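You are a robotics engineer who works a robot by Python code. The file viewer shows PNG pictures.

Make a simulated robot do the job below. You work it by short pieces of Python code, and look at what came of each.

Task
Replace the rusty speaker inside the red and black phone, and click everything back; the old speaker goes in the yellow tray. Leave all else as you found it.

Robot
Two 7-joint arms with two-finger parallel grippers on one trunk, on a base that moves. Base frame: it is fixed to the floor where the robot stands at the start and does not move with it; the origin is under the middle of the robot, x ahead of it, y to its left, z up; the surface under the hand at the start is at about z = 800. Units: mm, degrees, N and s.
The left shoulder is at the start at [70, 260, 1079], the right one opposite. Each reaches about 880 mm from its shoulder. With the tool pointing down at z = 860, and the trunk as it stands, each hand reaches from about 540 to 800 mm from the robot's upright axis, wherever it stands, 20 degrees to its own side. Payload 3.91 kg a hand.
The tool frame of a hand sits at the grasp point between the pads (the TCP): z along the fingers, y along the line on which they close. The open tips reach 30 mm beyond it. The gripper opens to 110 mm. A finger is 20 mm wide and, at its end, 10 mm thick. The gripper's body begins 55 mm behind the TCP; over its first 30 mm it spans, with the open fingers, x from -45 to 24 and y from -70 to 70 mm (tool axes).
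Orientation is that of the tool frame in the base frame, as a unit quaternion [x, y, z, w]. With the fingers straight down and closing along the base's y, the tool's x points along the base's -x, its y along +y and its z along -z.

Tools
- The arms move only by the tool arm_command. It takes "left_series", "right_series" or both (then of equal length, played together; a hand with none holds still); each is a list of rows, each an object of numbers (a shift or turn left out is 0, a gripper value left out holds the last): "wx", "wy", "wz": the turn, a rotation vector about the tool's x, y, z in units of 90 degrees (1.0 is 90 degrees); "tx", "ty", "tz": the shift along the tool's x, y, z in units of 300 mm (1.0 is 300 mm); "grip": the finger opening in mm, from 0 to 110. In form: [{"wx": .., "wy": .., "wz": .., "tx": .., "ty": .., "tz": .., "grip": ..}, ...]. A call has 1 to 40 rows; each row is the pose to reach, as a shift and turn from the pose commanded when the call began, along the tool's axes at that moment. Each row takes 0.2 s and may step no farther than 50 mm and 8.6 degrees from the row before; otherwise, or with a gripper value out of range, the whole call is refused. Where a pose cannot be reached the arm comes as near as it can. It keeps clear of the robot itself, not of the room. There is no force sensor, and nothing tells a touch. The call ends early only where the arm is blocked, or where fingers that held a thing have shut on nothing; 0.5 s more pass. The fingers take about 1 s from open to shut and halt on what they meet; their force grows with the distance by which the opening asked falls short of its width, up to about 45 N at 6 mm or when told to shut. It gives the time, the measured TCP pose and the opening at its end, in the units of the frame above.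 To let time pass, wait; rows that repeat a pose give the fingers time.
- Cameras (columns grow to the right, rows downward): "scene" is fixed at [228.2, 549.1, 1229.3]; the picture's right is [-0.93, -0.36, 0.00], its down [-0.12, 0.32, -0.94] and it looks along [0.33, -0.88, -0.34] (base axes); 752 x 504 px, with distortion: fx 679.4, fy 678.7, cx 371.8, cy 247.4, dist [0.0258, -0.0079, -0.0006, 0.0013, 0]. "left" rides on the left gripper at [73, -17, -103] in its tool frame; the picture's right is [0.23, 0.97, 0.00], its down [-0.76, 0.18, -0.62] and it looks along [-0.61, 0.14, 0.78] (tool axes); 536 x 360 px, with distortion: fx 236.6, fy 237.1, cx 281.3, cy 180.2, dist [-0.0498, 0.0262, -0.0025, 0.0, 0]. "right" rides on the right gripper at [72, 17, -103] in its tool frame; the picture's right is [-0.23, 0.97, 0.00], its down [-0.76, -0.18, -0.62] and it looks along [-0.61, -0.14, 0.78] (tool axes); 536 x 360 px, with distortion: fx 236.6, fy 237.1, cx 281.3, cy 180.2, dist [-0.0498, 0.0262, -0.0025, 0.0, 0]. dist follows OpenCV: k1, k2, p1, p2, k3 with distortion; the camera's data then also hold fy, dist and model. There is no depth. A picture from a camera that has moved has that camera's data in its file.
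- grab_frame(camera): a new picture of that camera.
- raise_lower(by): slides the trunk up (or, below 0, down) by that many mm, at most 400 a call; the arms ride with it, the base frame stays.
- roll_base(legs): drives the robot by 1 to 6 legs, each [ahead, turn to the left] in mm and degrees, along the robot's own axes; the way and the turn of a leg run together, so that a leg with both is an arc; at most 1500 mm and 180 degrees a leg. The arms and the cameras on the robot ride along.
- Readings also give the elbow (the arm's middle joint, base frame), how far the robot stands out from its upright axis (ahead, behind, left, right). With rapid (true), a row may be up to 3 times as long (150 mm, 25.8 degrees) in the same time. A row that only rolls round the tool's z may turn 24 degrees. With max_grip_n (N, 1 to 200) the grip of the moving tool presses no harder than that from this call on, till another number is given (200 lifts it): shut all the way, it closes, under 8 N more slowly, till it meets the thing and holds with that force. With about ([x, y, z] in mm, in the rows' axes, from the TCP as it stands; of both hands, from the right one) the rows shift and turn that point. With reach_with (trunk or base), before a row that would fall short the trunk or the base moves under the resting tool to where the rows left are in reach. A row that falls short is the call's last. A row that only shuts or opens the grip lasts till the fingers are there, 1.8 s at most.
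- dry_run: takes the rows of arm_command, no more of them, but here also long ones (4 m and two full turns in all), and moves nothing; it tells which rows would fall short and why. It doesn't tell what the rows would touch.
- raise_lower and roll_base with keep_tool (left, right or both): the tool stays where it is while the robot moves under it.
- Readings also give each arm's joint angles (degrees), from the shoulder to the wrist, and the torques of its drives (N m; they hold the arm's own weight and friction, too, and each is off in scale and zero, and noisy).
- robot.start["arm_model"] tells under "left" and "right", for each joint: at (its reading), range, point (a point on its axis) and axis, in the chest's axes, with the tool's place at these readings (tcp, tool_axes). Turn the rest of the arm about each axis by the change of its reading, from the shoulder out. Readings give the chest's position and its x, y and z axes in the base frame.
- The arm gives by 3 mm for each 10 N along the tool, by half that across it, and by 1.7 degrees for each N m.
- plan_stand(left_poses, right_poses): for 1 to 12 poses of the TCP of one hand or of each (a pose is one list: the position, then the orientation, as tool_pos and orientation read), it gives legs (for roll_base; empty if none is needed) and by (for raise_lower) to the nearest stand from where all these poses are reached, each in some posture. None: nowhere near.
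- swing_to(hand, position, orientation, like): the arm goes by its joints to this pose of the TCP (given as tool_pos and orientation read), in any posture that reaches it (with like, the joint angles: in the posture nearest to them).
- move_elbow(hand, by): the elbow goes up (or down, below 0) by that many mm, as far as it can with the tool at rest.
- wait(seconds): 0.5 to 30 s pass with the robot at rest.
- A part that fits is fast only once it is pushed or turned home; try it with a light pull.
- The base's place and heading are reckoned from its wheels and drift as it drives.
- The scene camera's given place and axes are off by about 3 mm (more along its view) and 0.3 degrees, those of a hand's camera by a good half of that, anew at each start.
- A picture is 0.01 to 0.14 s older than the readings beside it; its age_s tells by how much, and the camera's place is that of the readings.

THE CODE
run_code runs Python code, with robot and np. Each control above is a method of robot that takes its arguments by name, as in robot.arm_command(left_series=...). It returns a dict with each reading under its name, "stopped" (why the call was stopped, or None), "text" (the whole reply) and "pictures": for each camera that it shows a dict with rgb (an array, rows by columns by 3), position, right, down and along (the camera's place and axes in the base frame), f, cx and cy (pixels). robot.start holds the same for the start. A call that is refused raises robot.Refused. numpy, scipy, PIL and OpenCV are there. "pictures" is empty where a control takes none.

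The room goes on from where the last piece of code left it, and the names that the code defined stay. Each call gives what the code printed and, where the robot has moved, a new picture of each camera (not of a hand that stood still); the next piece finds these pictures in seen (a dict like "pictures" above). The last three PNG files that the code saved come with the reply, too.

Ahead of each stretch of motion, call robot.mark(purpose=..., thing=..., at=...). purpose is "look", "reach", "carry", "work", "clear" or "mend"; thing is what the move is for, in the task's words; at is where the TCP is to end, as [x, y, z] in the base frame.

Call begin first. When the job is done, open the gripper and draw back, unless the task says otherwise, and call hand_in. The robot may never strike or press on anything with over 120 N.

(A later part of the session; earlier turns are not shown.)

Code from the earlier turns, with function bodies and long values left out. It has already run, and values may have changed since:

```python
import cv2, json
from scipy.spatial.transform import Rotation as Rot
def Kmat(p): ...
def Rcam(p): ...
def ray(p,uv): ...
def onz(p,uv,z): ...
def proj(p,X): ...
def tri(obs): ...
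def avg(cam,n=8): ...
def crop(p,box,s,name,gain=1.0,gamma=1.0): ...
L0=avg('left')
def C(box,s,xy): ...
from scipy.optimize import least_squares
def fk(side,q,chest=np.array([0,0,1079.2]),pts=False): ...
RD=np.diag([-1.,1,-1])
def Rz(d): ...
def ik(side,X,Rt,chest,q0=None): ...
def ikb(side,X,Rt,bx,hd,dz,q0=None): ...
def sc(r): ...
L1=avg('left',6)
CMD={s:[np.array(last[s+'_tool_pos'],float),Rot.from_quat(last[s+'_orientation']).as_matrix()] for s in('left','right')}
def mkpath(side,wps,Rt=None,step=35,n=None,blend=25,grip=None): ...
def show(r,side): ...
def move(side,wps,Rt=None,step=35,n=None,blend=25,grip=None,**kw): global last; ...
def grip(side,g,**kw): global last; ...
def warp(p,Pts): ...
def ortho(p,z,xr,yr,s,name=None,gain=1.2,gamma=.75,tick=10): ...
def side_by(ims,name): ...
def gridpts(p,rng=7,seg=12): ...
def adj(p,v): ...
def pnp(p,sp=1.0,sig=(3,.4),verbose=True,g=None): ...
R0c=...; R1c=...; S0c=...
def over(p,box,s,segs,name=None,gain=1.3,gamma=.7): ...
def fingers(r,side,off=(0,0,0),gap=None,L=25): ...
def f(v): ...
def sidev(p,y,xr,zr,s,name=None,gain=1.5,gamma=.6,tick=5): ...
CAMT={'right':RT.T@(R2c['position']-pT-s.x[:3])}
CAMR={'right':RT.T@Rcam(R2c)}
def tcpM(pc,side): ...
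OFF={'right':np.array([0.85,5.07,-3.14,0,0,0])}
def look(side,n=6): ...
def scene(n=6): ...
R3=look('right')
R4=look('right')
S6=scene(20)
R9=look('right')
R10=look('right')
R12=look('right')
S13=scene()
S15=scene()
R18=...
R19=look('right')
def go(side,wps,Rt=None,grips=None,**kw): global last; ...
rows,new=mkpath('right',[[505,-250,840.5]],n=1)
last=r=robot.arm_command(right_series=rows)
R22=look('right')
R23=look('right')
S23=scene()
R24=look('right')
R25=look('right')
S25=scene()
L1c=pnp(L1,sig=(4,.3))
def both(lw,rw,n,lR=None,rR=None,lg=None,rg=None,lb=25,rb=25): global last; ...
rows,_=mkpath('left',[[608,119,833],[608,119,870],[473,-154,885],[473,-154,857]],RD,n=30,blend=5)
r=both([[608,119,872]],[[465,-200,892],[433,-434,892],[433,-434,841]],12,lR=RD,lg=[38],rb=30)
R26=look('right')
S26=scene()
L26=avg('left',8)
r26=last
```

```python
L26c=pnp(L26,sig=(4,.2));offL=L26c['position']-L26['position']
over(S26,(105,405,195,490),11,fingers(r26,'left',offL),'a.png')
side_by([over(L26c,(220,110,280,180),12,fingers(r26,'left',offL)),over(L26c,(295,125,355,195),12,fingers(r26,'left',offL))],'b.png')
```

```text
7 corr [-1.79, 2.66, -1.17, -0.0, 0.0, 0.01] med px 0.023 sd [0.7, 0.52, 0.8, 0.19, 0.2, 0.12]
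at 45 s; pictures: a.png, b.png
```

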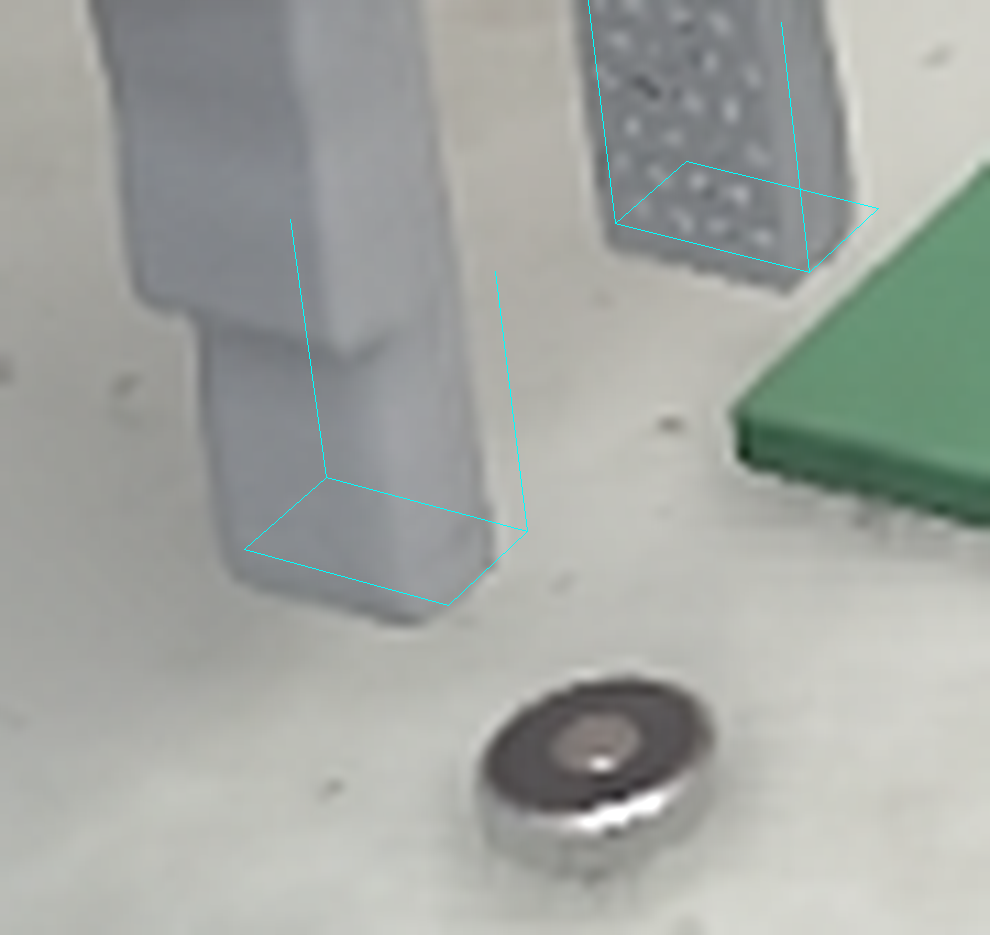

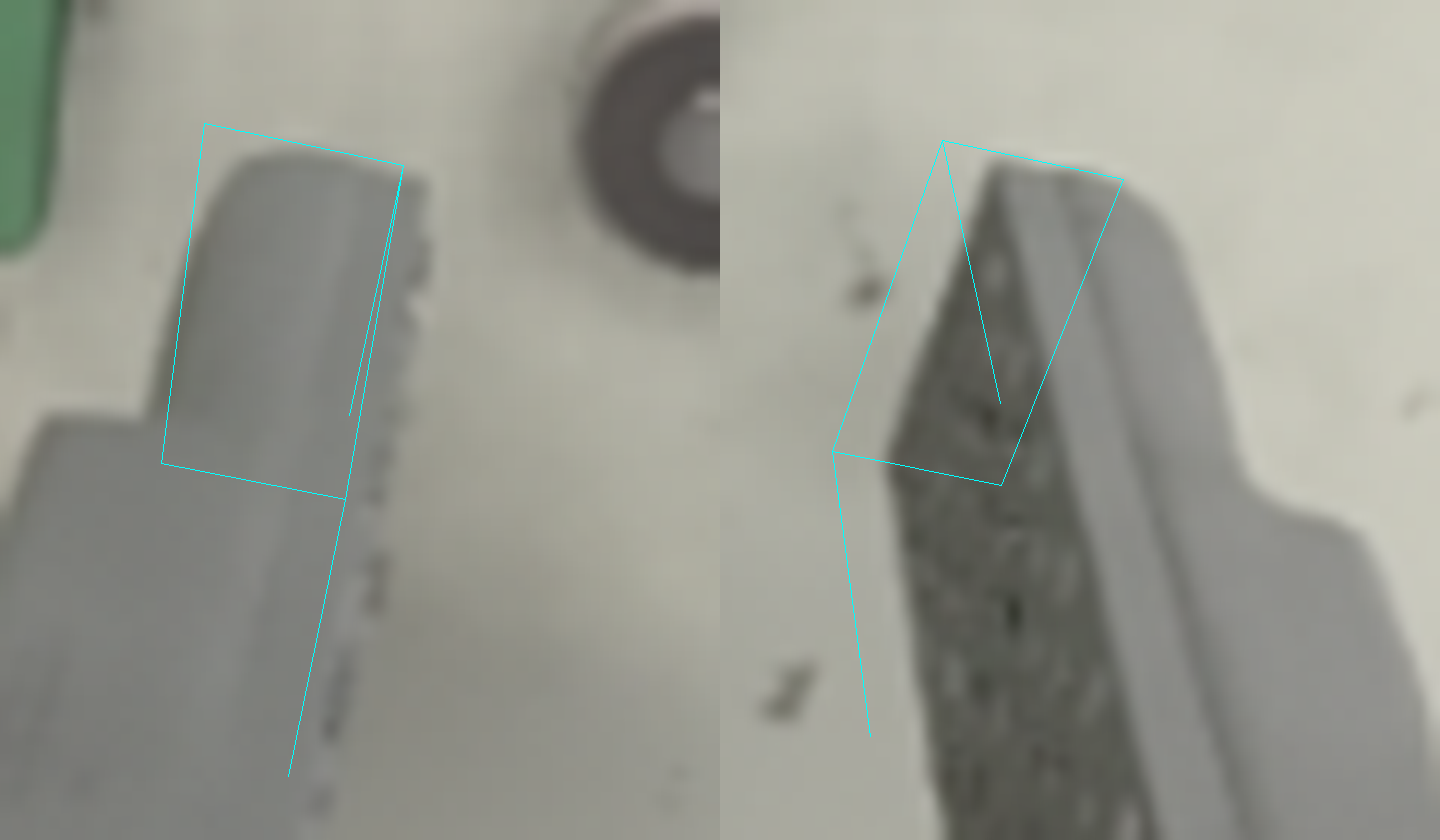

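```python
obs=[(S26,C((105,405),11,(607,246)),(-10,-1)),(S26,C((105,405),11,(793,295)),(10,-1)),(S26,C((105,405),11,(497,562)),(10,1)),
     (L26c,C((220,110),12,(430,178)),(10,-1)),
     (L26c,C((295,125),12,(272,157)),(10,1)),(L26c,C((295,125),12,(165,468)),(-10,1))]
pL=np.array(r26['left_tool_pos']);RL=Rot.from_quat(r26['left_orientation']).as_matrix()
def f(v): return np.concatenate([proj(p,pL+v[:3]+RL@[x,sg*v[3]/2,30])[0]-uv for p,uv,(x,sg) in obs])
sL=least_squares(f,[0,5,-3,39]);print(np.round(sL.x,2).tolist(),np.round(sL.fun,2).tolist())
print('left TCP M',pL+sL.x[:3])
CAMT['left']=RL.T@(L26c['position']-pL-sL.x[:3]);CAMR['left']=RL.T@Rcam(L26c);OFF['left']=np.r_[offL,0,0,0];print(CAMT['left'])
def darkc(p,X,z,r=12,thr=None):
    g=np.arange(-r,r,.1);A,B=np.meshgrid(X[0]+g,X[1]+g,indexing='ij');a=warp(p,np.stack([A,B,A*0+z],-1)).mean(-1)
    m=(a<(thr or (np.percentile(a,5)+np.percentile(a,80))/2)).astype(np.uint8)
    c=max(cv2.findContours(m,cv2.RETR_EXTERNAL,cv2.CHAIN_APPROX_NONE)[0],key=len);(u,v),ax,_=cv2.fitEllipse(c)
    return np.array([X[0]-r+v*.1,X[1]-r+u*.1,z]),np.array(ax)*.1
a,da=darkc(L26c,(609,121),803,thr=65);b,db=darkc(S26,(609,121),803,thr=70);print(a,da,b,db)
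print('spk',tri([(L26c,proj(L26c,a)[0]),(S26,proj(S26,b)[0])]))
for l,s_ in [((629.3,146.2),(624.4,155.2)),((634.5,72.6),(630,80.3)),((630.9,124.2),(626,132.8))]:
    print('table',tri([(L26c,proj(L26,[*l,803])[0]),(S26,proj(S26,[*s_,803])[0])]))
```

```text
[-1.0, 4.99, -2.28, 39.66] [-0.73, -0.38, 0.0, -0.39, -0.11, 0.26, 0.02, -0.16, 0.17, -0.08, -0.26, -0.44]
left TCP M [606.1 123.  870.9]
[  74.5  -18.9 -103.9]
[608.5 120.6 803. ] [17.7 18.5] [608.3 120.3 803. ] [17.  18.7]
spk (array([608.2, 120.5, 803.2]), [0.1482790280171264, 0.14827902801714046])
table (array([629.8, 150. , 797.4]), [0.151489679478433, 0.1514896794783608])
table (array([635. ,  74.6, 797.9]), [0.08575229475694299, 0.0857522947570544])
table (array([631.3, 127.4, 797.5]), [0.18136932590525864, 0.1813693259052165])
at 45 s; pictures: none, as the robot has not moved
```

```python
robot.mark(purpose='carry',thing='old speaker to the yellow tray',at=[433,-434,837.3])
r=move('right',[[433,-434,837.3]],n=1)
robot.mark(purpose='clear',thing='old speaker in the yellow tray',at=[433,-434,837.3])
r=grip('right',32)
robot.mark(purpose='reach',thing='new speaker',at=[609.2,116.6,831.2])
r=both([[609.2,116.6,850],[609.2,116.6,831.2]],[[433,-434,890],[455,-420,900]],5,lb=8,rb=20,rg=[32,32,32,62])
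L27=look('left');S27=scene();R27=avg('right',2)
side_by([ortho(L27,803.2,(575,640),(75,160),9,tick=5),over(S27,(115,430,195,500),9,fingers(last,'left',L27['tcp']-last['left_tool_pos'],gap=39.6))],'a.png')
```

```text
right t 45.4 pos [432.5, -434.7, 839.5] cmd [ 433.  -434.   837.3] roterr [-0.34, -0.34, -0.07] gap 19.1 stopped None
   q [77.4, 29.2, -117.8, 66.4, -54.4, 2.3, 118.6] tau [18.69, -0.01, 6.29, -1.64, 0.3, 0.34, 0.12]
right t 46.2 pos [432.9, -434.1, 839.7] cmd [ 433.  -434.   837.3] roterr [-0.11, -0.11, -0.07] gap 31.4 stopped None
   q [77.4, 29.3, -117.7, 66.5, -54.4, 2.4, 118.6] tau [19.34, 1.3, 6.26, -1.63, 0.41, 0.18, 0.14]
left t 47.7 pos [607.7, 115.9, 831.4] cmd [609.2 116.6 831.2] roterr [0.0, -0.11, -0.11] gap 37.8 stopped None
   q [75.6, 11.1, -122.2, 42.5, -55.0, 14.2, 142.0] tau [25.89, -0.46, 4.7, -1.9, -0.29, -0.25, -0.15]
right t 47.7 pos [454.7, -419.6, 899.2] cmd [ 455. -420.  900.] roterr [-0.23, -0.12, -0.19] gap 61.8 stopped None
   q [84.1, 28.6, -116.8, 70.3, -60.2, 4.3, 122.1] tau [23.9, 0.33, 7.87, -2.62, 0.23, -0.14, 0.23]
6 corr [0.58, -0.65, -0.84, 0.02, 0.01, 0.02] med px 0.015 sd [0.45, 0.29, 0.53, 0.14, 0.14, 0.11]
  TCP in mat frame [607.83, 120.84, 829.39] rot [-0.01, -0.21, -0.1] M-reading [0.13, 4.94, -2.01]
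at 48 s; pictures: scene, right, left, a.png
```

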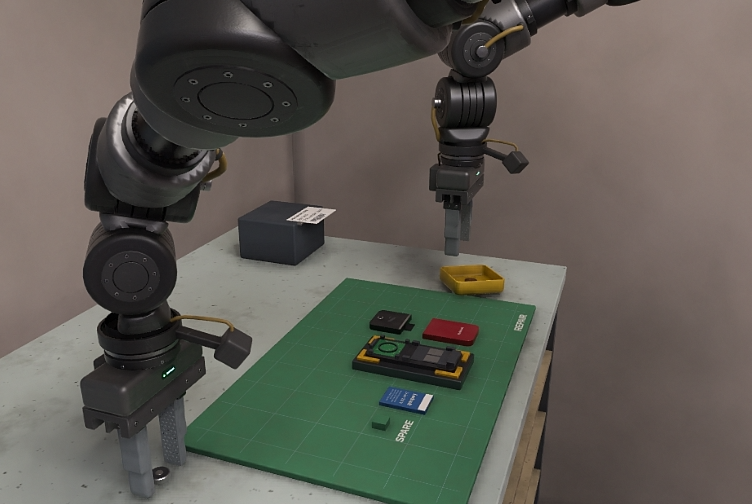

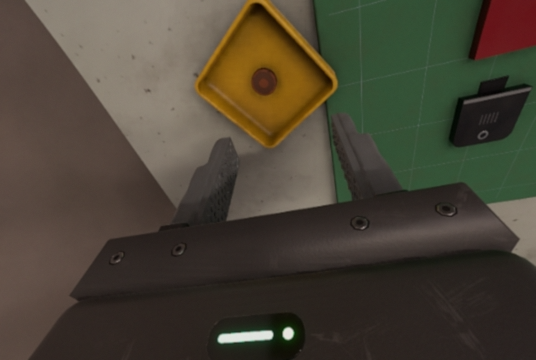

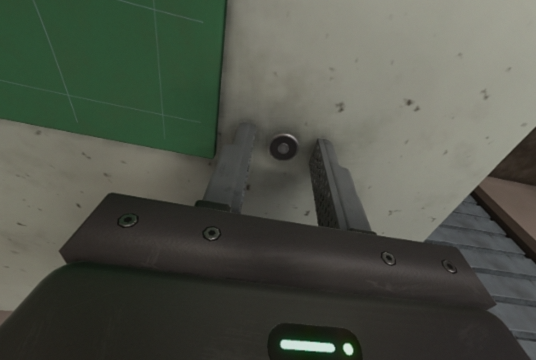

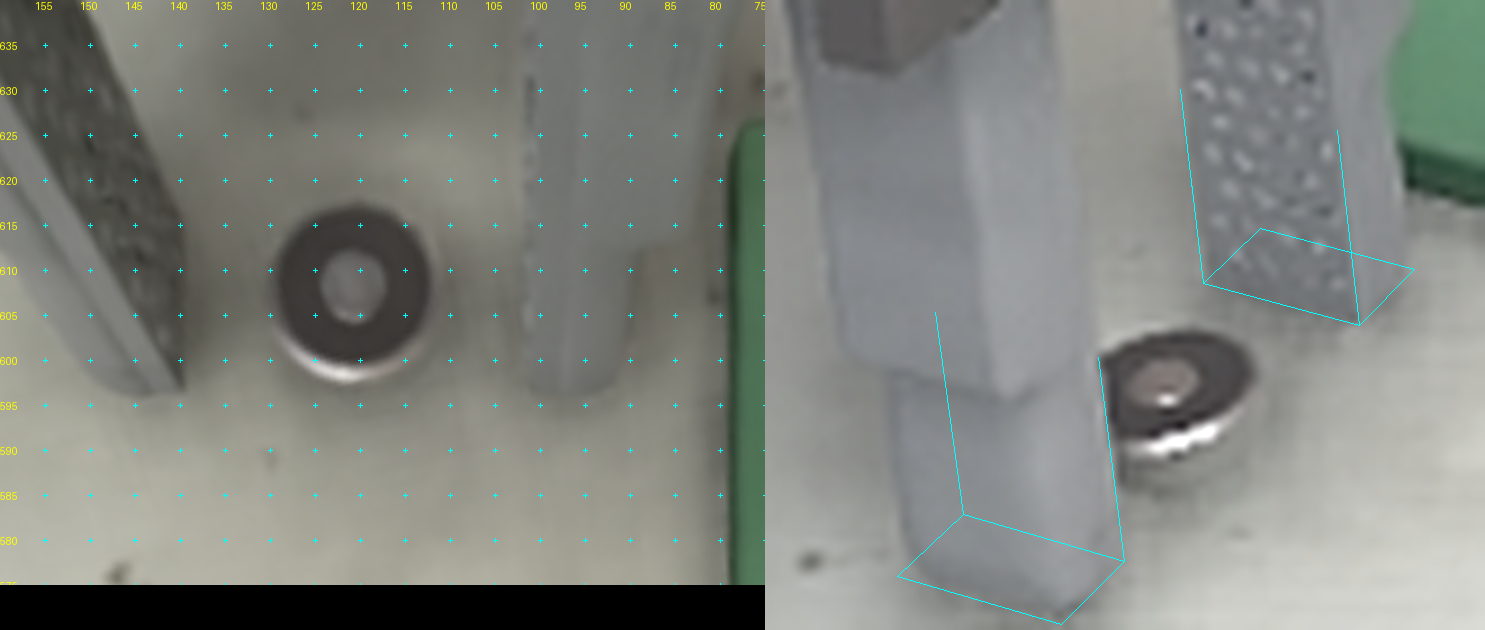

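```python
r=grip('left',0,max_grip_n=20)
L28=look('left')
wp=[[609.2,116.6,880],[474.5,-156,886],[474.5,-156,866]]
rows,_=mkpath('left',wp,RD,step=36,blend=22)
dr=robot.dry_run(left_series=rows)['text'];print(dr)
ortho(L28,803.2,(585,635),(95,145),12,'b.png',tick=5)
if 'short' not in dr and 17<last['left_finger_gap']<21:
    robot.mark(purpose='carry',thing='new speaker',at=[474.5,-156,866])
    r=go('left',wp,RD,step=36,blend=22)
    L29=look('left');S29=scene()
    side_by([ortho(L29,L29['tcp'][2]-26.2,(440,505),(-185,-120),8,gain=1.6,gamma=.6,tick=5),ortho(L29,824,(440,505),(-185,-120),8,gain=1.6,gamma=.6,tick=5),crop(S29,(345,300,425,380),6,'tmp.jpg',1.5,.6)],'a.png')
```

```text
left t 49.4 pos [609.0, 116.4, 831.8] cmd [609.2 116.6 831.2] roterr [-0.11, 0.11, 0.0] gap 18.9 stopped None
   q [75.6, 10.9, -122.1, 42.3, -55.1, 14.3, 141.9] tau [25.06, -1.68, 4.27, -2.24, -0.35, -0.05, -0.15]
6 corr [-0.49, -0.89, 0.01, -0.03, 0.02, 0.04] med px 0.022 sd [0.45, 0.3, 0.52, 0.14, 0.15, 0.11]
  TCP in mat frame [607.92, 119.99, 830.17] rot [0.06, -0.06, -0.13] M-reading [-1.08, 3.59, -1.63]
every row is in reach
left t 52.7 pos [474.1, -156.2, 866.0] cmd [ 474.5 -156.   866. ] roterr [-0.11, 0.11, 0.0] gap 18.9 stopped None
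   q [74.4, -19.3, -115.4, 35.4, -66.3, 7.1, 161.4] tau [21.89, -4.97, 4.24, -1.35, -0.17, -0.09, -0.2]
54 corr [-0.4, -1.77, -1.92, -0.1, -0.09, -0.1] med px 0.093 sd [0.18, 0.14, 0.12, 0.02, 0.05, 0.02]
  TCP in mat frame [473.37, -152.91, 864.0] rot [-0.05, -0.2, -0.15] M-reading [-0.73, 3.29, -2.0]
at 53 s; pictures: scene, left, b.png, a.png
```

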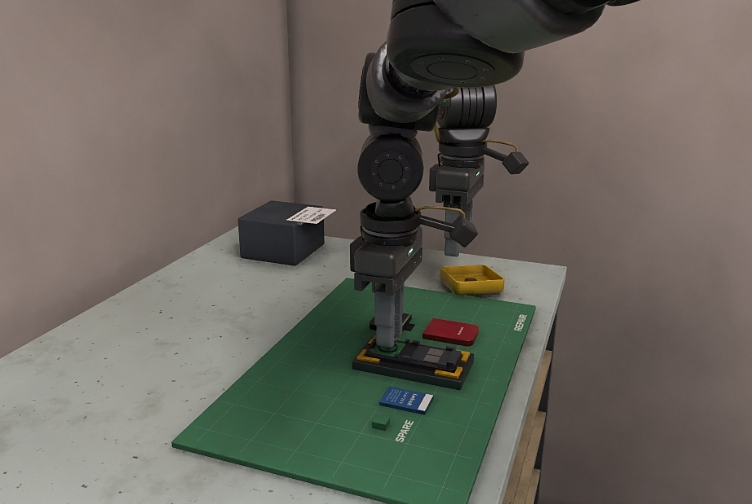

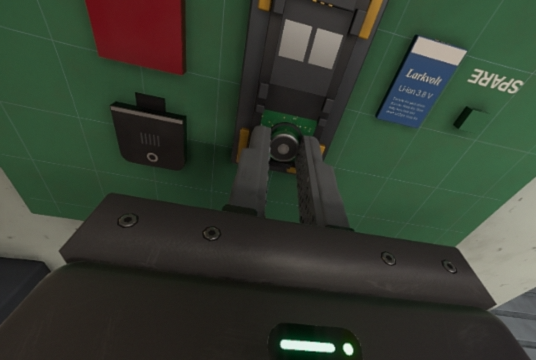

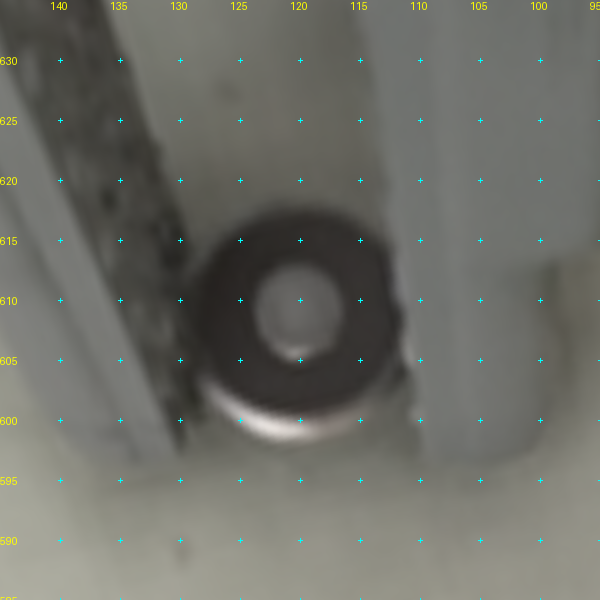

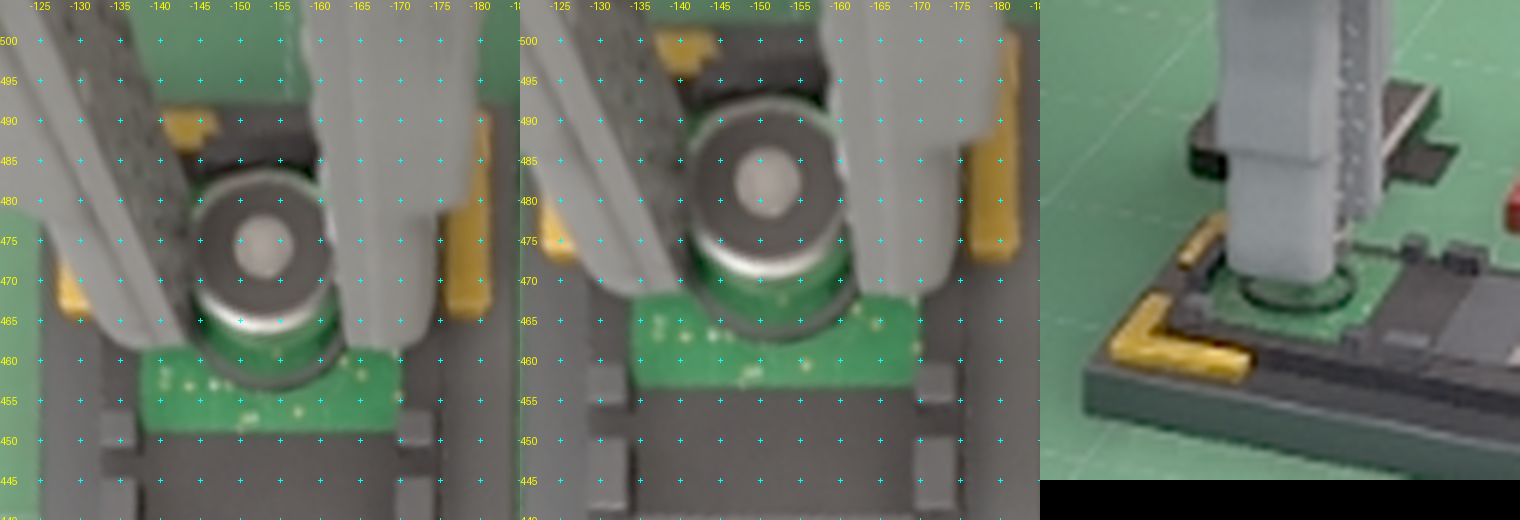

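```python
OFF['left']=np.array([-2,1.2,-2.6,-.1,-.09,-.1])
robot.mark(purpose='carry',thing='new speaker',at=[474.3,-154.9,859])
r=go('left',[[474.3,-154.9,863],[474.3,-154.9,859]],n=3,blend=2)
L30=look('left');S30=scene()
print(darkc(L30,(474,-152),L30['tcp'][2]-26.2,r=9.4))
side_by([ortho(L30,L30['tcp'][2]-26.2,(450,495),(-175,-130),12,gain=1.6,gamma=.6,tick=5),ortho(R23,829.1,(450,495),(-175,-130),12,gain=1.6,gamma=.6,tick=5),crop(S30,(355,310,415,370),8,'tmp.jpg',1.5,.6)],'a.png')
```

```text
left t 53.6 pos [473.0, -155.5, 860.1] cmd [ 474.3 -154.9  859. ] roterr [-0.11, 0.11, -0.11] gap 18.9 stopped None
   q [73.5, -19.8, -116.1, 33.7, -65.7, 7.6, 160.7] tau [21.87, -4.25, 4.17, -1.71, -0.2, -0.17, -0.21]
50 corr [0.99, 0.87, 0.41, 0.08, 0.05, 0.03] med px 0.085 sd [0.14, 0.12, 0.12, 0.02, 0.05, 0.02]
  TCP in mat frame [473.3, -152.2, 857.18] rot [-0.08, -0.12, -0.15] M-reading [0.3, 3.3, -2.92]
(array([ 474.3, -150.8,  831. ]), array([18.5, 20.3]))
at 54 s; pictures: scene, left, a.png
```

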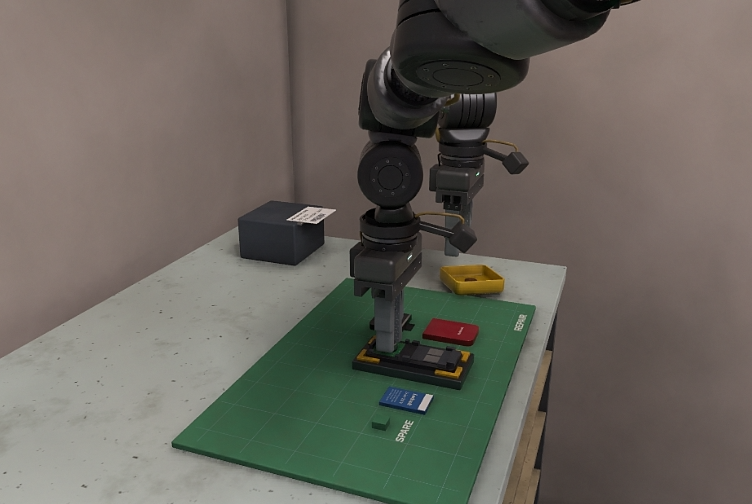

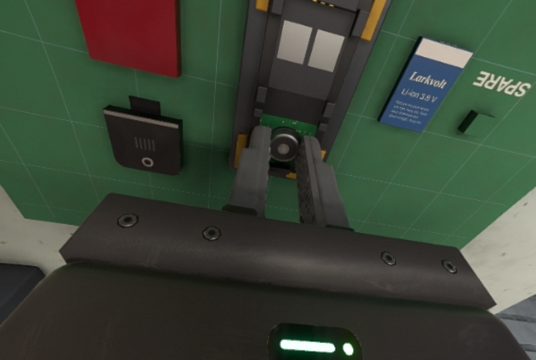

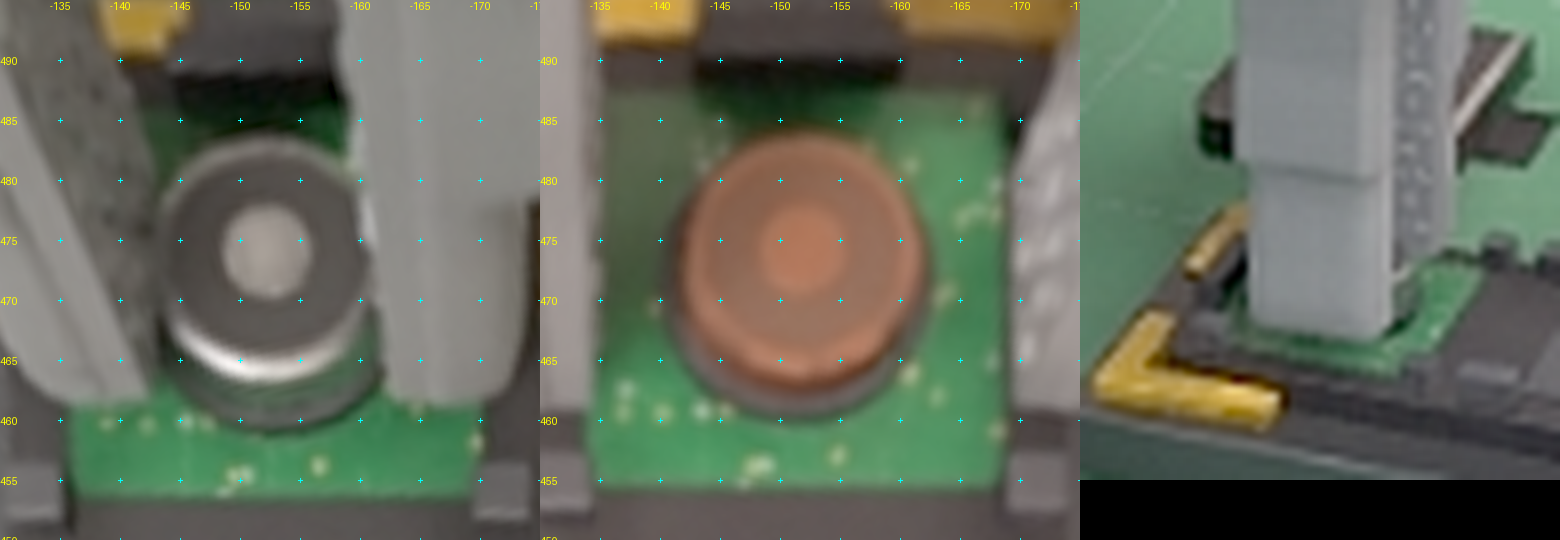

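```python
robot.mark(purpose='work',thing='new speaker',at=[474.3,-154.6,853.4])
r=go('left',[[474.3,-154.6,853.4]],n=3)
L31=look('left');S31=scene()
side_by([ortho(L31,829.1,(450,495),(-175,-130),12,gain=1.6,gamma=.6,tick=5),ortho(R23,829.1,(450,495),(-175,-130),12,gain=1.6,gamma=.6,tick=5),crop(S31,(355,310,415,370),8,'tmp.jpg',1.5,.6)],'a.png')
side_by([crop(p,(260,120,310,170),10,'tmp.jpg',1.5,.7) for p in(L29,L30,L31)],'b.png')
```

```text
left t 54.3 pos [473.9, -154.2, 858.1] cmd [ 474.3 -154.6  853.4] roterr [-0.11, 0.0, 0.0] gap 18.9 stopped None
   q [73.1, -20.1, -116.5, 32.7, -65.4, 7.8, 160.2] tau [18.52, -3.69, 3.68, -0.77, -0.22, -0.23, -0.18]
51 corr [0.1, 0.77, 0.79, 0.05, -0.01, 0.06] med px 0.085 sd [0.14, 0.12, 0.11, 0.02, 0.05, 0.02]
  TCP in mat frame [473.75, -152.03, 855.14] rot [-0.06, -0.26, -0.13] M-reading [-0.15, 2.17, -2.96]
at 54 s; pictures: scene, a.png, b.png
```

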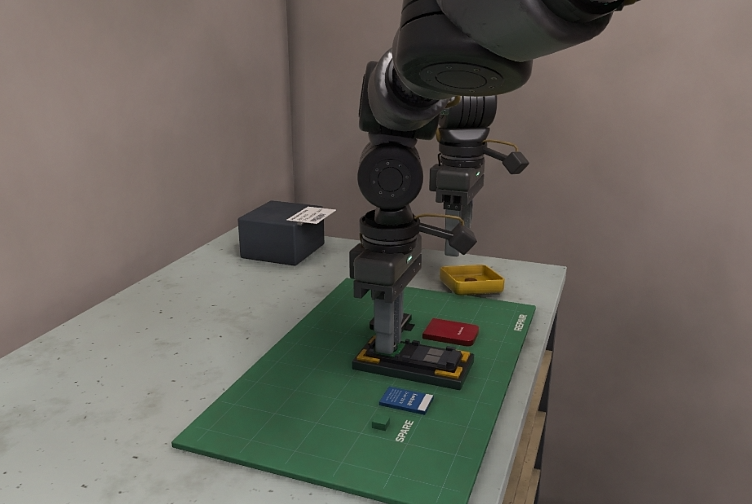

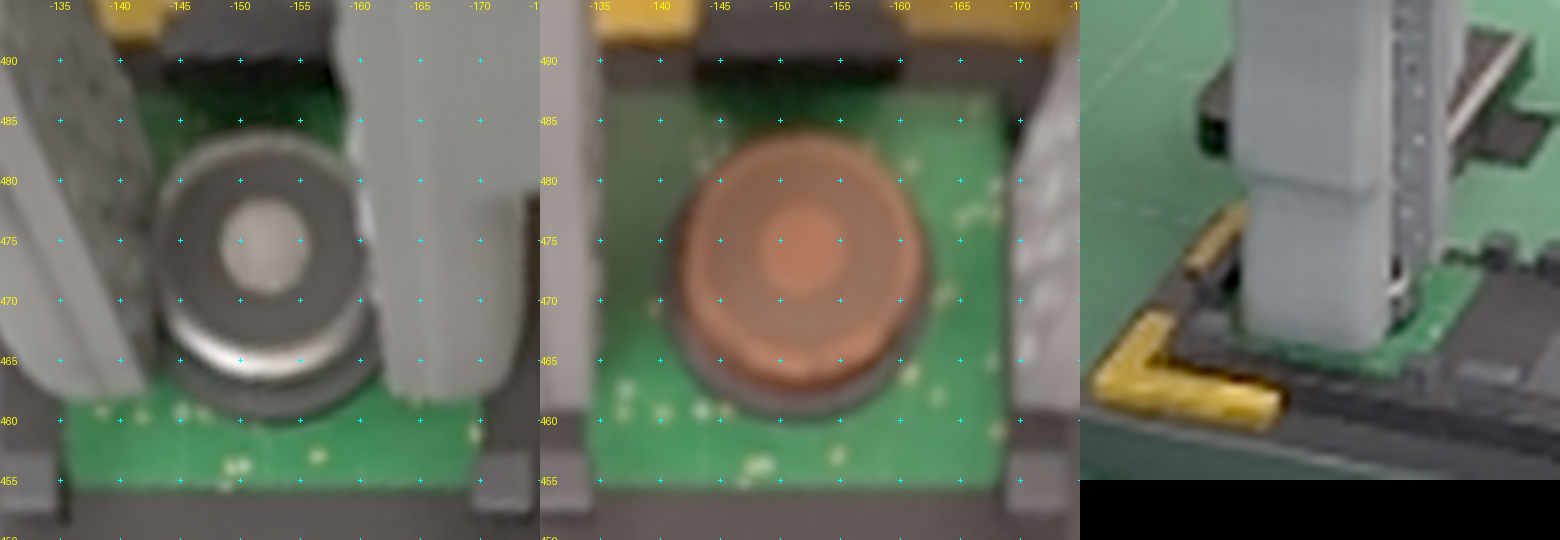

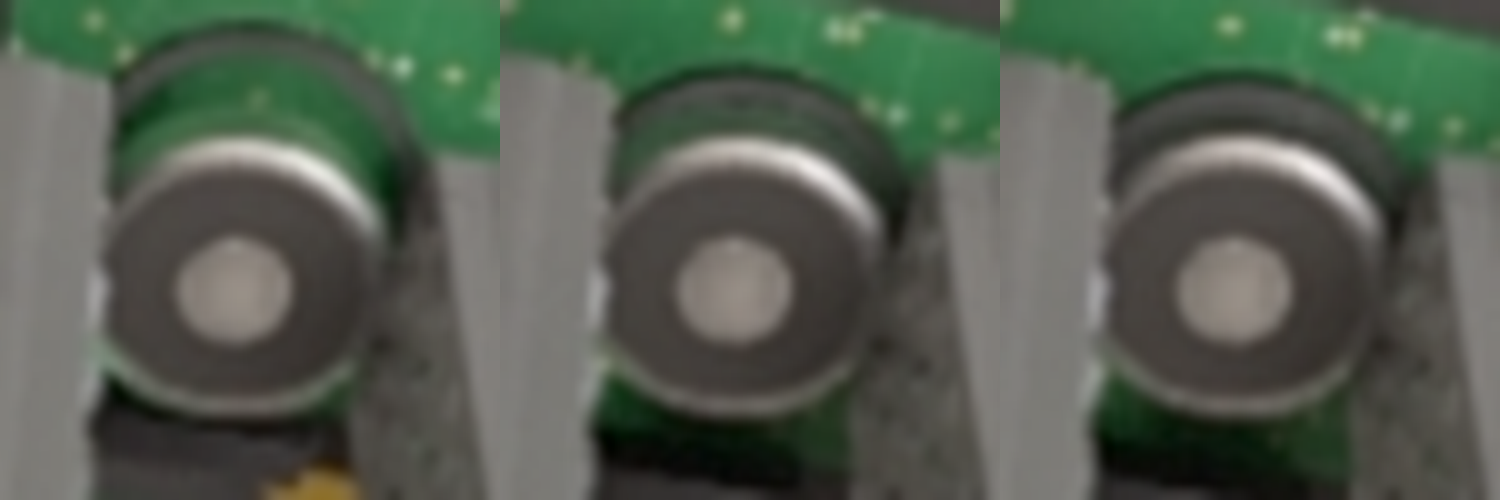

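```python
r=go('left',[[474.1,-154.5,851.0]],n=2)
L32=look('left')
robot.mark(purpose='work',thing='new speaker (light pull)',at=[474.3,-154.6,858.4])
r=go('left',[[474.3,-154.6,858.4]],n=3)
L33=look('left')
side_by([crop(p,(260,120,310,170),10,'tmp.jpg',1.5,.7) for p in(L31,L32,L33)],'b.png')
```

```text
left t 55.1 pos [473.9, -154.1, 857.8] cmd [ 474.1 -154.5  851. ] roterr [0.0, -0.11, -0.11] gap 18.9 stopped None
   q [72.9, -20.5, -116.8, 31.8, -65.4, 8.2, 159.8] tau [14.97, -4.33, 2.69, -0.78, 0.09, -0.07, -0.19]
51 corr [-0.17, 0.92, 0.62, -0.02, -0.11, 0.05] med px 0.091 sd [0.14, 0.12, 0.12, 0.02, 0.05, 0.02]
  TCP in mat frame [473.72, -151.98, 854.81] rot [-0.12, -0.38, -0.2] M-reading [-0.18, 2.12, -2.99]
left t 56.1 pos [473.0, -155.2, 859.1] cmd [ 474.3 -154.6  858.4] roterr [0.0, 0.11, -0.11] gap 18.9 stopped None
   q [73.3, -19.7, -115.8, 33.6, -65.7, 7.3, 160.4] tau [23.28, -5.03, 4.75, -1.46, -0.42, -0.08, -0.16]
50 corr [1.14, 0.99, -0.86, 0.1, 0.08, 0.07] med px 0.09 sd [0.14, 0.12, 0.11, 0.02, 0.05, 0.02]
  TCP in mat frame [473.51, -151.26, 855.63] rot [-0.07, -0.21, -0.15] M-reading [0.51, 3.94, -3.47]
at 56 s; pictures: scene, b.png
```

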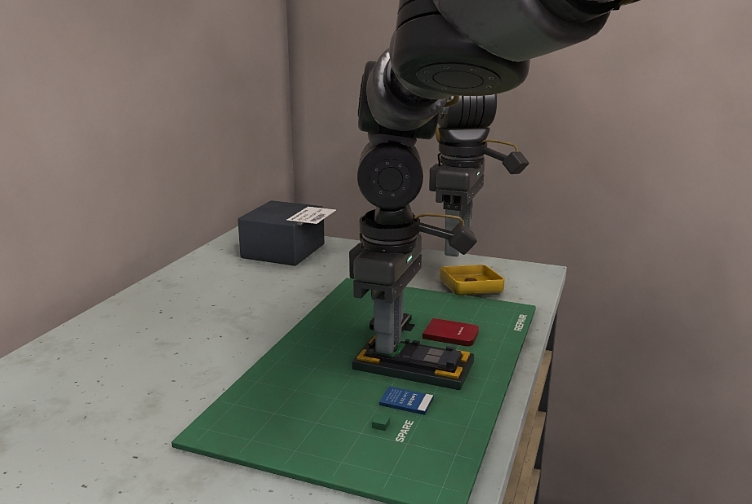

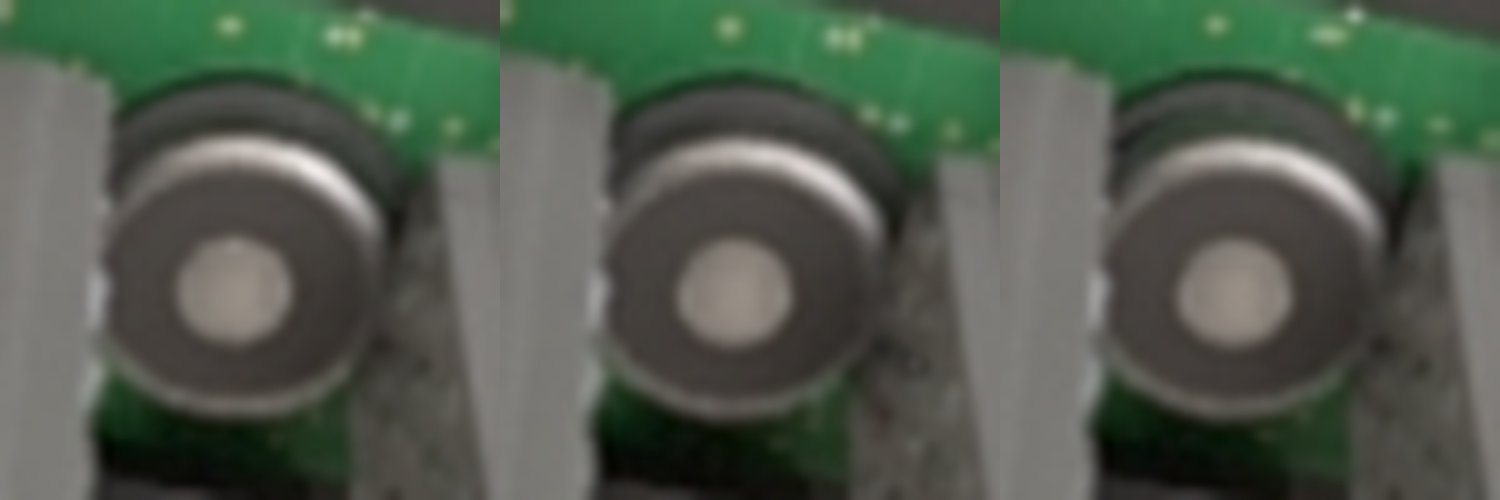

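```python
def patch(p,c,z,hx,hy,st=.2):
    A,B=np.meshgrid(c[0]+np.arange(-hx,hx,st),c[1]+np.arange(-hy,hy,st),indexing='ij');return warp(p,np.stack([A,B,A*0+z],-1))
def shift(p,q,c,z,hx,hy,c2=None,z2=None,rad=None):
    def nrm(a,m):
        a=cv2.GaussianBlur(a.mean(-1),(0,0),1.5)[m];return (a-a.mean())/a.std()
    a=patch(p,c,z,hx,hy);m=np.ones(a.shape[:2],bool)
    if rad:
        i,j=np.indices(m.shape);m=np.hypot(i*.2-hx,j*.2-hy)<rad
    a=nrm(a,m);c2=np.array(c if c2 is None else c2,float);z2=z if z2 is None else z2
    best=min(((np.sum((nrm(patch(q,c2+[dx,dy],z2,hx,hy),m)-a)**2),dx,dy) for dx in np.arange(-2,2.1,.5) for dy in np.arange(-2,2.1,.5)))
    s=least_squares(lambda v:nrm(patch(q,c2+v-10,z2,hx,hy),m)-a,np.array(best[1:])+10,diff_step=.01);return np.round(s.x-10,2).tolist()
for nm,p in(('L30',L30),('L31',L31),('L33',L33)):
    print(nm,'spk',shift(L32,p,(474.3,-152),829.1,6,6,rad=6),'pcb',shift(L32,p,(459,-152),823.2,3.5,15),'sim',shift(L32,p,(417,-152),823.6,12,18))
print('old: grip vs free',shift(R23,R24,(474.3,-152),829.1,6,6,rad=6),shift(R23,R24,(459,-152),823.2,3.5,15))
print('L32 vs R23 pcb',shift(R23,L32,(459,-152),823.2,3.5,15),'spk',shift(R23,L32,(474.3,-152),829.1,6,6,rad=6))
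print('cap: R9 vs R18',shift(R9,R18,(480,-152),831.3,14,10),'R12',shift(R9,R12,(480,-152),831.3,14,10),'scene S6/S13',shift(S6,S13,(482,-152),831.3,12,12),shift(S6,S15,(482,-152),831.3,12,12))
print('bat scene S6/S13',shift(S6,S13,(403,-152),829.2,7,20))
side_by([ortho(p,824,(455,490),(-170,-135),11,gain=2.2,gamma=.6,tick=5) for p in(L32,L33,R23,R25)],'a.png')
```

```text
L30 spk [0.63, 0.08] pcb [-0.01, 0.07] sim [-0.01, 0.01]
L31 spk [-0.04, -0.03] pcb [-0.01, -0.01] sim [-0.01, 0.01]
L33 spk [0.19, 0.85] pcb [-0.01, -0.02] sim [-0.01, -0.03]
old: grip vs free [0.42, -0.31] [-0.07, 0.09]
L32 vs R23 pcb [-0.06, 0.03] spk [0.82, 0.06]
cap: R9 vs R18 [0.06, 0.01] R12 [1.01, 0.12] scene S6/S13 [0.05, 0.02] [0.04, 0.01]
bat scene S6/S13 [0.89, -1.85]
at 56 s; pictures: a.png
```

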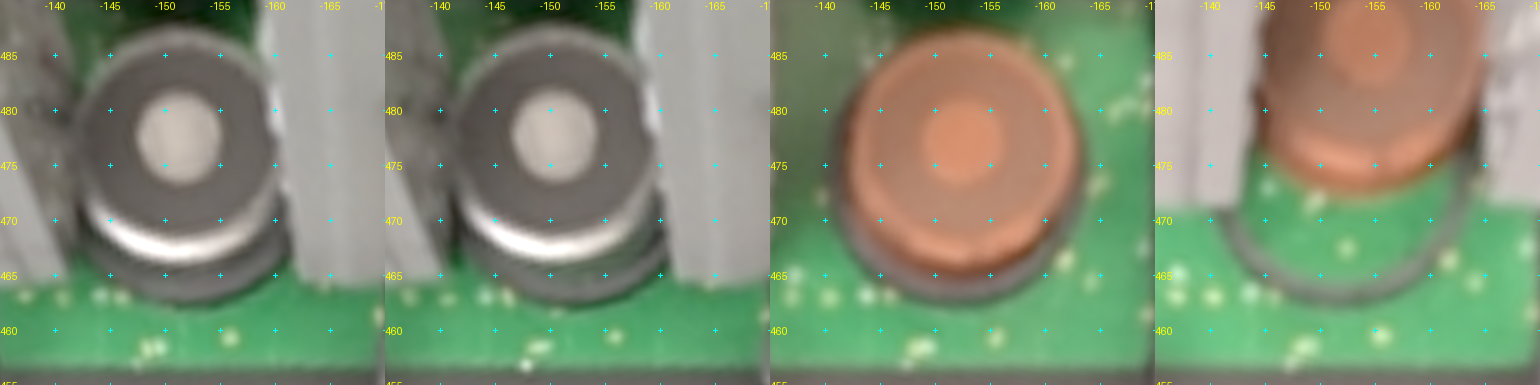

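```python
robot.mark(purpose='work',thing='new speaker (light pull)',at=[474.3,-155,859.6])
r=go('left',[[474.3,-155.0,859.6]],n=1)
L34=look('left')
print('spk',shift(L32,L34,(474.3,-152),829.1,6,6,rad=6),'pcb',shift(L32,L34,(459,-152),823.2,3.5,15))
print('cap grip',shift(R9,R10,(480,-152),831.3,14,10),shift(R9,R19,(480,-152),831.3,14,10),'red grip',shift(R3,R4,(406,-152),831.3,5,14))
side_by([crop(p,(260,120,310,170),7,'tmp.jpg',1.5,.7) for p in(L27,L32,L33,L34)],'b.png')
```

```text
left t 56.8 pos [474.0, -154.7, 860.8] cmd [ 474.3 -155.   859.6] roterr [0.0, 0.11, 0.0] gap 18.9 stopped None
   q [73.4, -19.6, -115.6, 33.8, -65.9, 7.2, 160.5] tau [22.76, -5.27, 4.14, -1.42, -0.35, -0.01, -0.16]
51 corr [-1.2, 0.46, -0.41, 0.06, 0.02, 0.12] med px 0.078 sd [0.14, 0.11, 0.11, 0.02, 0.05, 0.02]
  TCP in mat frame [472.93, -152.0, 857.35] rot [-0.08, -0.19, -0.14] M-reading [-1.07, 2.7, -3.45]
spk [0.62, 0.37] pcb [0.01, 0.03]
cap grip [0.08, 0.0] [0.07, 0.01] red grip [0.38, 0.28]
at 57 s; pictures: scene, b.png
```

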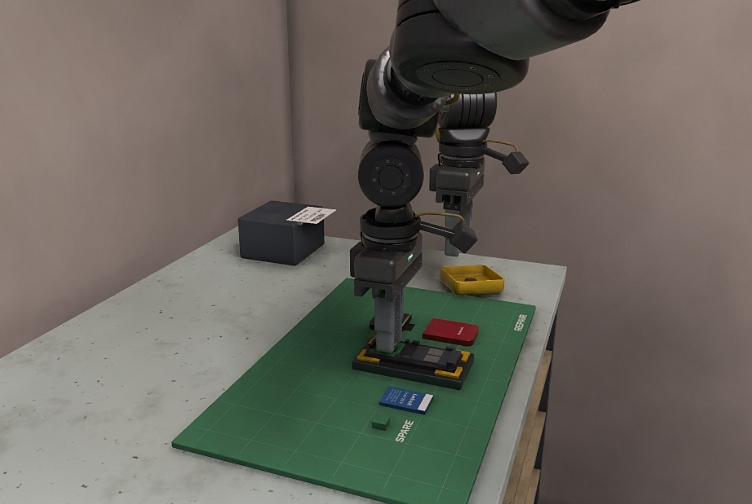

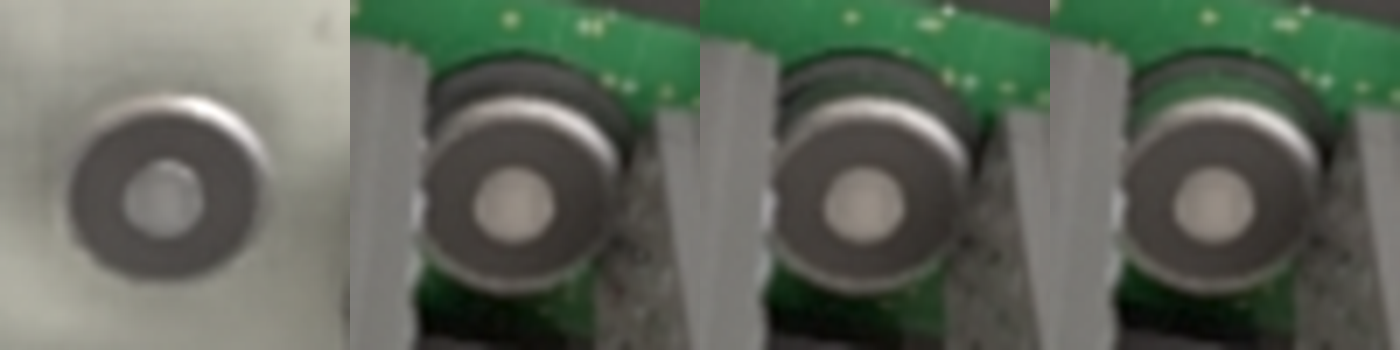

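```python
def rowsto(side,pts,grips=None,**kw):
    global last
    p0,R0_=CMD[side];rows=[]
    for i,p in enumerate(pts):
        t=R0_.T@(np.array(p,float)-p0)/300;w=dict(tx=float(t[0]),ty=float(t[1]),tz=float(t[2]))
        if grips and grips[min(i,len(grips)-1)] is not None: w['grip']=float(grips[min(i,len(grips)-1)])
        rows.append(w)
    last=r=robot.arm_command(**{side+'_series':rows},**kw);CMD[side]=[np.array(pts[-1],float),R0_];show(r,side)
    if r['stopped']: print(r['text'])
    return r
def spk(p): print('spk',shift(L32,p,(474.3,-152),829.1,6,6,rad=6),'pcb',shift(L32,p,(459,-152),823.2,3.5,15))
robot.mark(purpose='work',thing='new speaker (lift clear, press home again)',at=[474.2,-154.6,852])
r=rowsto('left',[[474.2,-154.6,z] for z in(865,869,869,864,860,857.5,856)])
L35=look('left');spk(L35)
r=rowsto('left',[[474.0,-154.6,z] for z in(853.5,851.5)])
L36=look('left');spk(L36)
side_by([crop(p,(260,120,310,170),10,'tmp.jpg',1.5,.7) for p in(L32,L35,L36)],'b.png')
```

```text
left t 58.6 pos [474.7, -154.5, 858.5] cmd [ 474.2 -154.6  856. ] roterr [0.0, 0.11, -0.11] gap 18.9 stopped None
   q [73.0, -19.8, -115.6, 32.9, -65.8, 7.1, 159.8] tau [21.7, -4.98, 3.87, -1.5, -0.18, -0.27, -0.16]
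51 corr [-0.34, 0.95, 0.55, 0.1, -0.03, 0.11] med px 0.101 sd [0.13, 0.11, 0.1, 0.02, 0.04, 0.02]
  TCP in mat frame [473.67, -151.5, 854.87] rot [-0.07, -0.23, -0.15] M-reading [-1.03, 3.0, -3.63]
spk [-0.08, 0.49] pcb [-0.01, -0.05]
left t 59.3 pos [474.4, -154.5, 858.4] cmd [ 474.  -154.6  851.5] roterr [0.0, 0.0, 0.0] gap 18.9 stopped None
   q [72.7, -20.5, -116.2, 31.3, -65.7, 7.8, 159.2] tau [16.66, -4.86, 3.3, -1.08, 0.36, -0.25, -0.09]
51 corr [-0.06, 0.99, 0.6, 0.09, 0.02, 0.1] med px 0.086 sd [0.13, 0.11, 0.1, 0.02, 0.04, 0.02]
  TCP in mat frame [473.64, -151.44, 854.79] rot [-0.07, -0.29, -0.13] M-reading [-0.76, 3.06, -3.61]
spk [-0.12, 0.55] pcb [-0.01, -0.09]
at 59 s; pictures: scene, b.png
```

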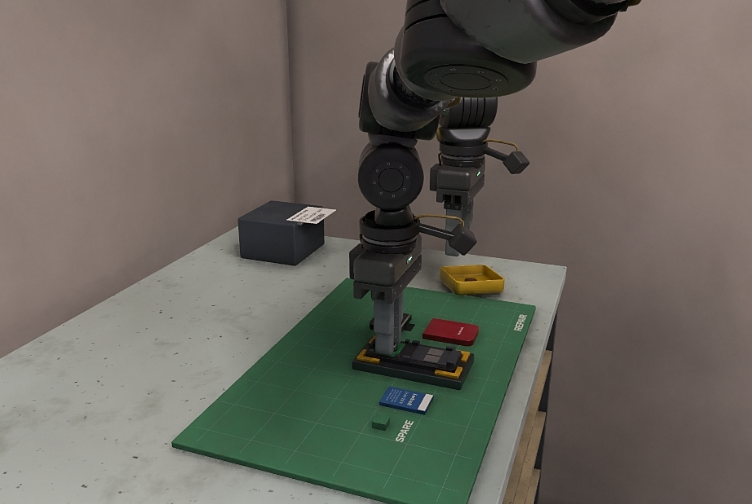

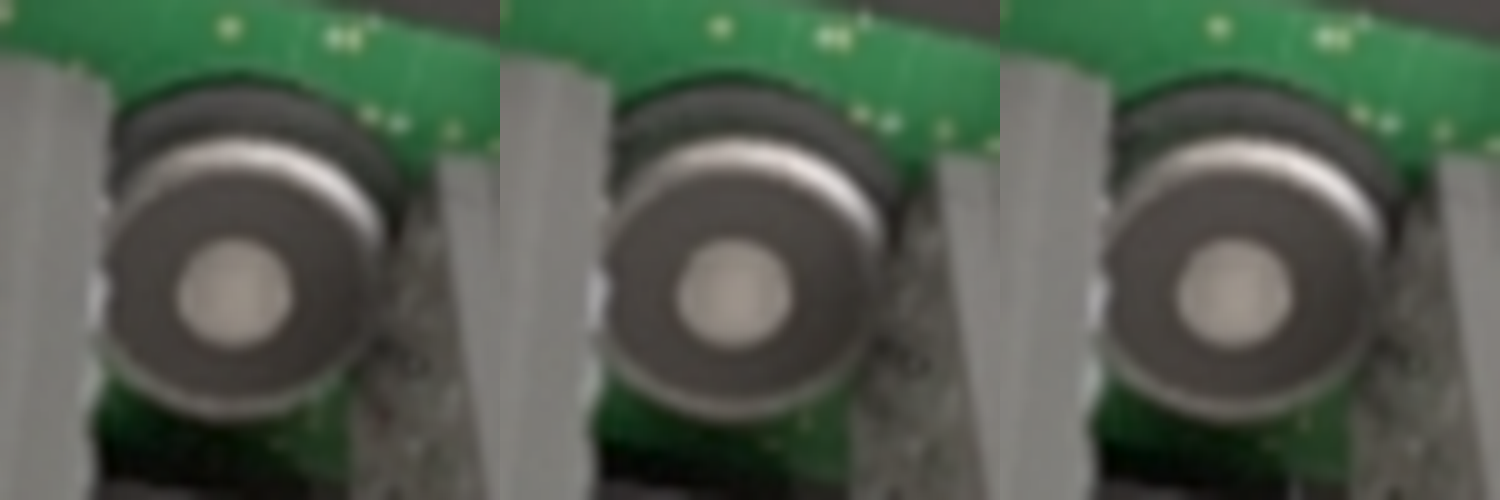

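```python
robot.mark(purpose='work',thing='new speaker (press on its rim)',at=[474.3,-154.9,856])
r=rowsto('left',[[474.2,-154.7,855.6]]*2,grips=[None,27])
L37=look('left');spk(L37)
r=rowsto('left',[[474.3,-154.9,z] for z in(861,865,865)],grips=[27,27,13])
L38=look('left');spk(L38)
r=rowsto('left',[[474.3,-154.9,z] for z in(862,859,856.5,855)])
L39=look('left');S39=scene()
side_by([ortho(p,829.1,(455,490),(-170,-135),11,gain=1.8,gamma=.6,tick=5) for p in(R23,L37,L38,L39)],'a.png')
```

```text
left t 60.2 pos [474.5, -155.0, 857.8] cmd [ 474.2 -154.7  855.6] roterr [0.0, 0.0, -0.11] gap 27.0 stopped None
   q [72.8, -20.1, -115.7, 32.2, -65.8, 7.1, 159.5] tau [22.2, -5.4, 4.17, -1.49, -0.26, -0.13, -0.14]
51 corr [-0.01, -0.11, 0.05, 0.05, -0.06, 0.11] med px 0.112 sd [0.13, 0.11, 0.11, 0.02, 0.05, 0.02]
  TCP in mat frame [473.59, -151.69, 853.73] rot [-0.06, -0.28, -0.19] M-reading [-0.91, 3.31, -4.07]
spk [0.06, 0.48] pcb [0.01, 0.05]
left t 61.9 pos [473.6, -153.9, 865.7] cmd [ 474.3 -154.9  865. ] roterr [0.0, 0.0, -0.11] gap 15.4 stopped None
   q [73.9, -18.8, -113.9, 35.5, -66.9, 5.6, 160.6] tau [23.07, -4.36, 4.74, -1.31, -0.28, -0.09, -0.15]
58 corr [0.32, 1.19, -0.4, 0.05, -0.06, -0.02] med px 0.092 sd [0.15, 0.13, 0.13, 0.02, 0.05, 0.02]
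  TCP in mat frame [473.48, -151.29, 862.96] rot [-0.03, -0.26, -0.15] M-reading [-0.12, 2.61, -2.74]
spk [-0.18, 0.6] pcb [0.03, 0.05]
left t 62.9 pos [473.2, -153.5, 861.7] cmd [ 474.3 -154.9  855. ] roterr [0.0, -0.11, -0.11] gap 12.2 stopped None
   q [73.1, -19.7, -114.8, 32.9, -66.4, 6.5, 159.5] tau [16.73, -4.26, 2.8, -1.22, 0.35, -0.27, -0.14]
52 corr [0.22, -0.57, 0.7, -0.0, 0.02, 0.11] med px 0.066 sd [0.14, 0.11, 0.12, 0.02, 0.05, 0.02]
  TCP in mat frame [473.25, -151.15, 858.67] rot [-0.08, -0.35, -0.16] M-reading [0.05, 2.35, -3.03]
at 63 s; pictures: scene, left, a.png
```

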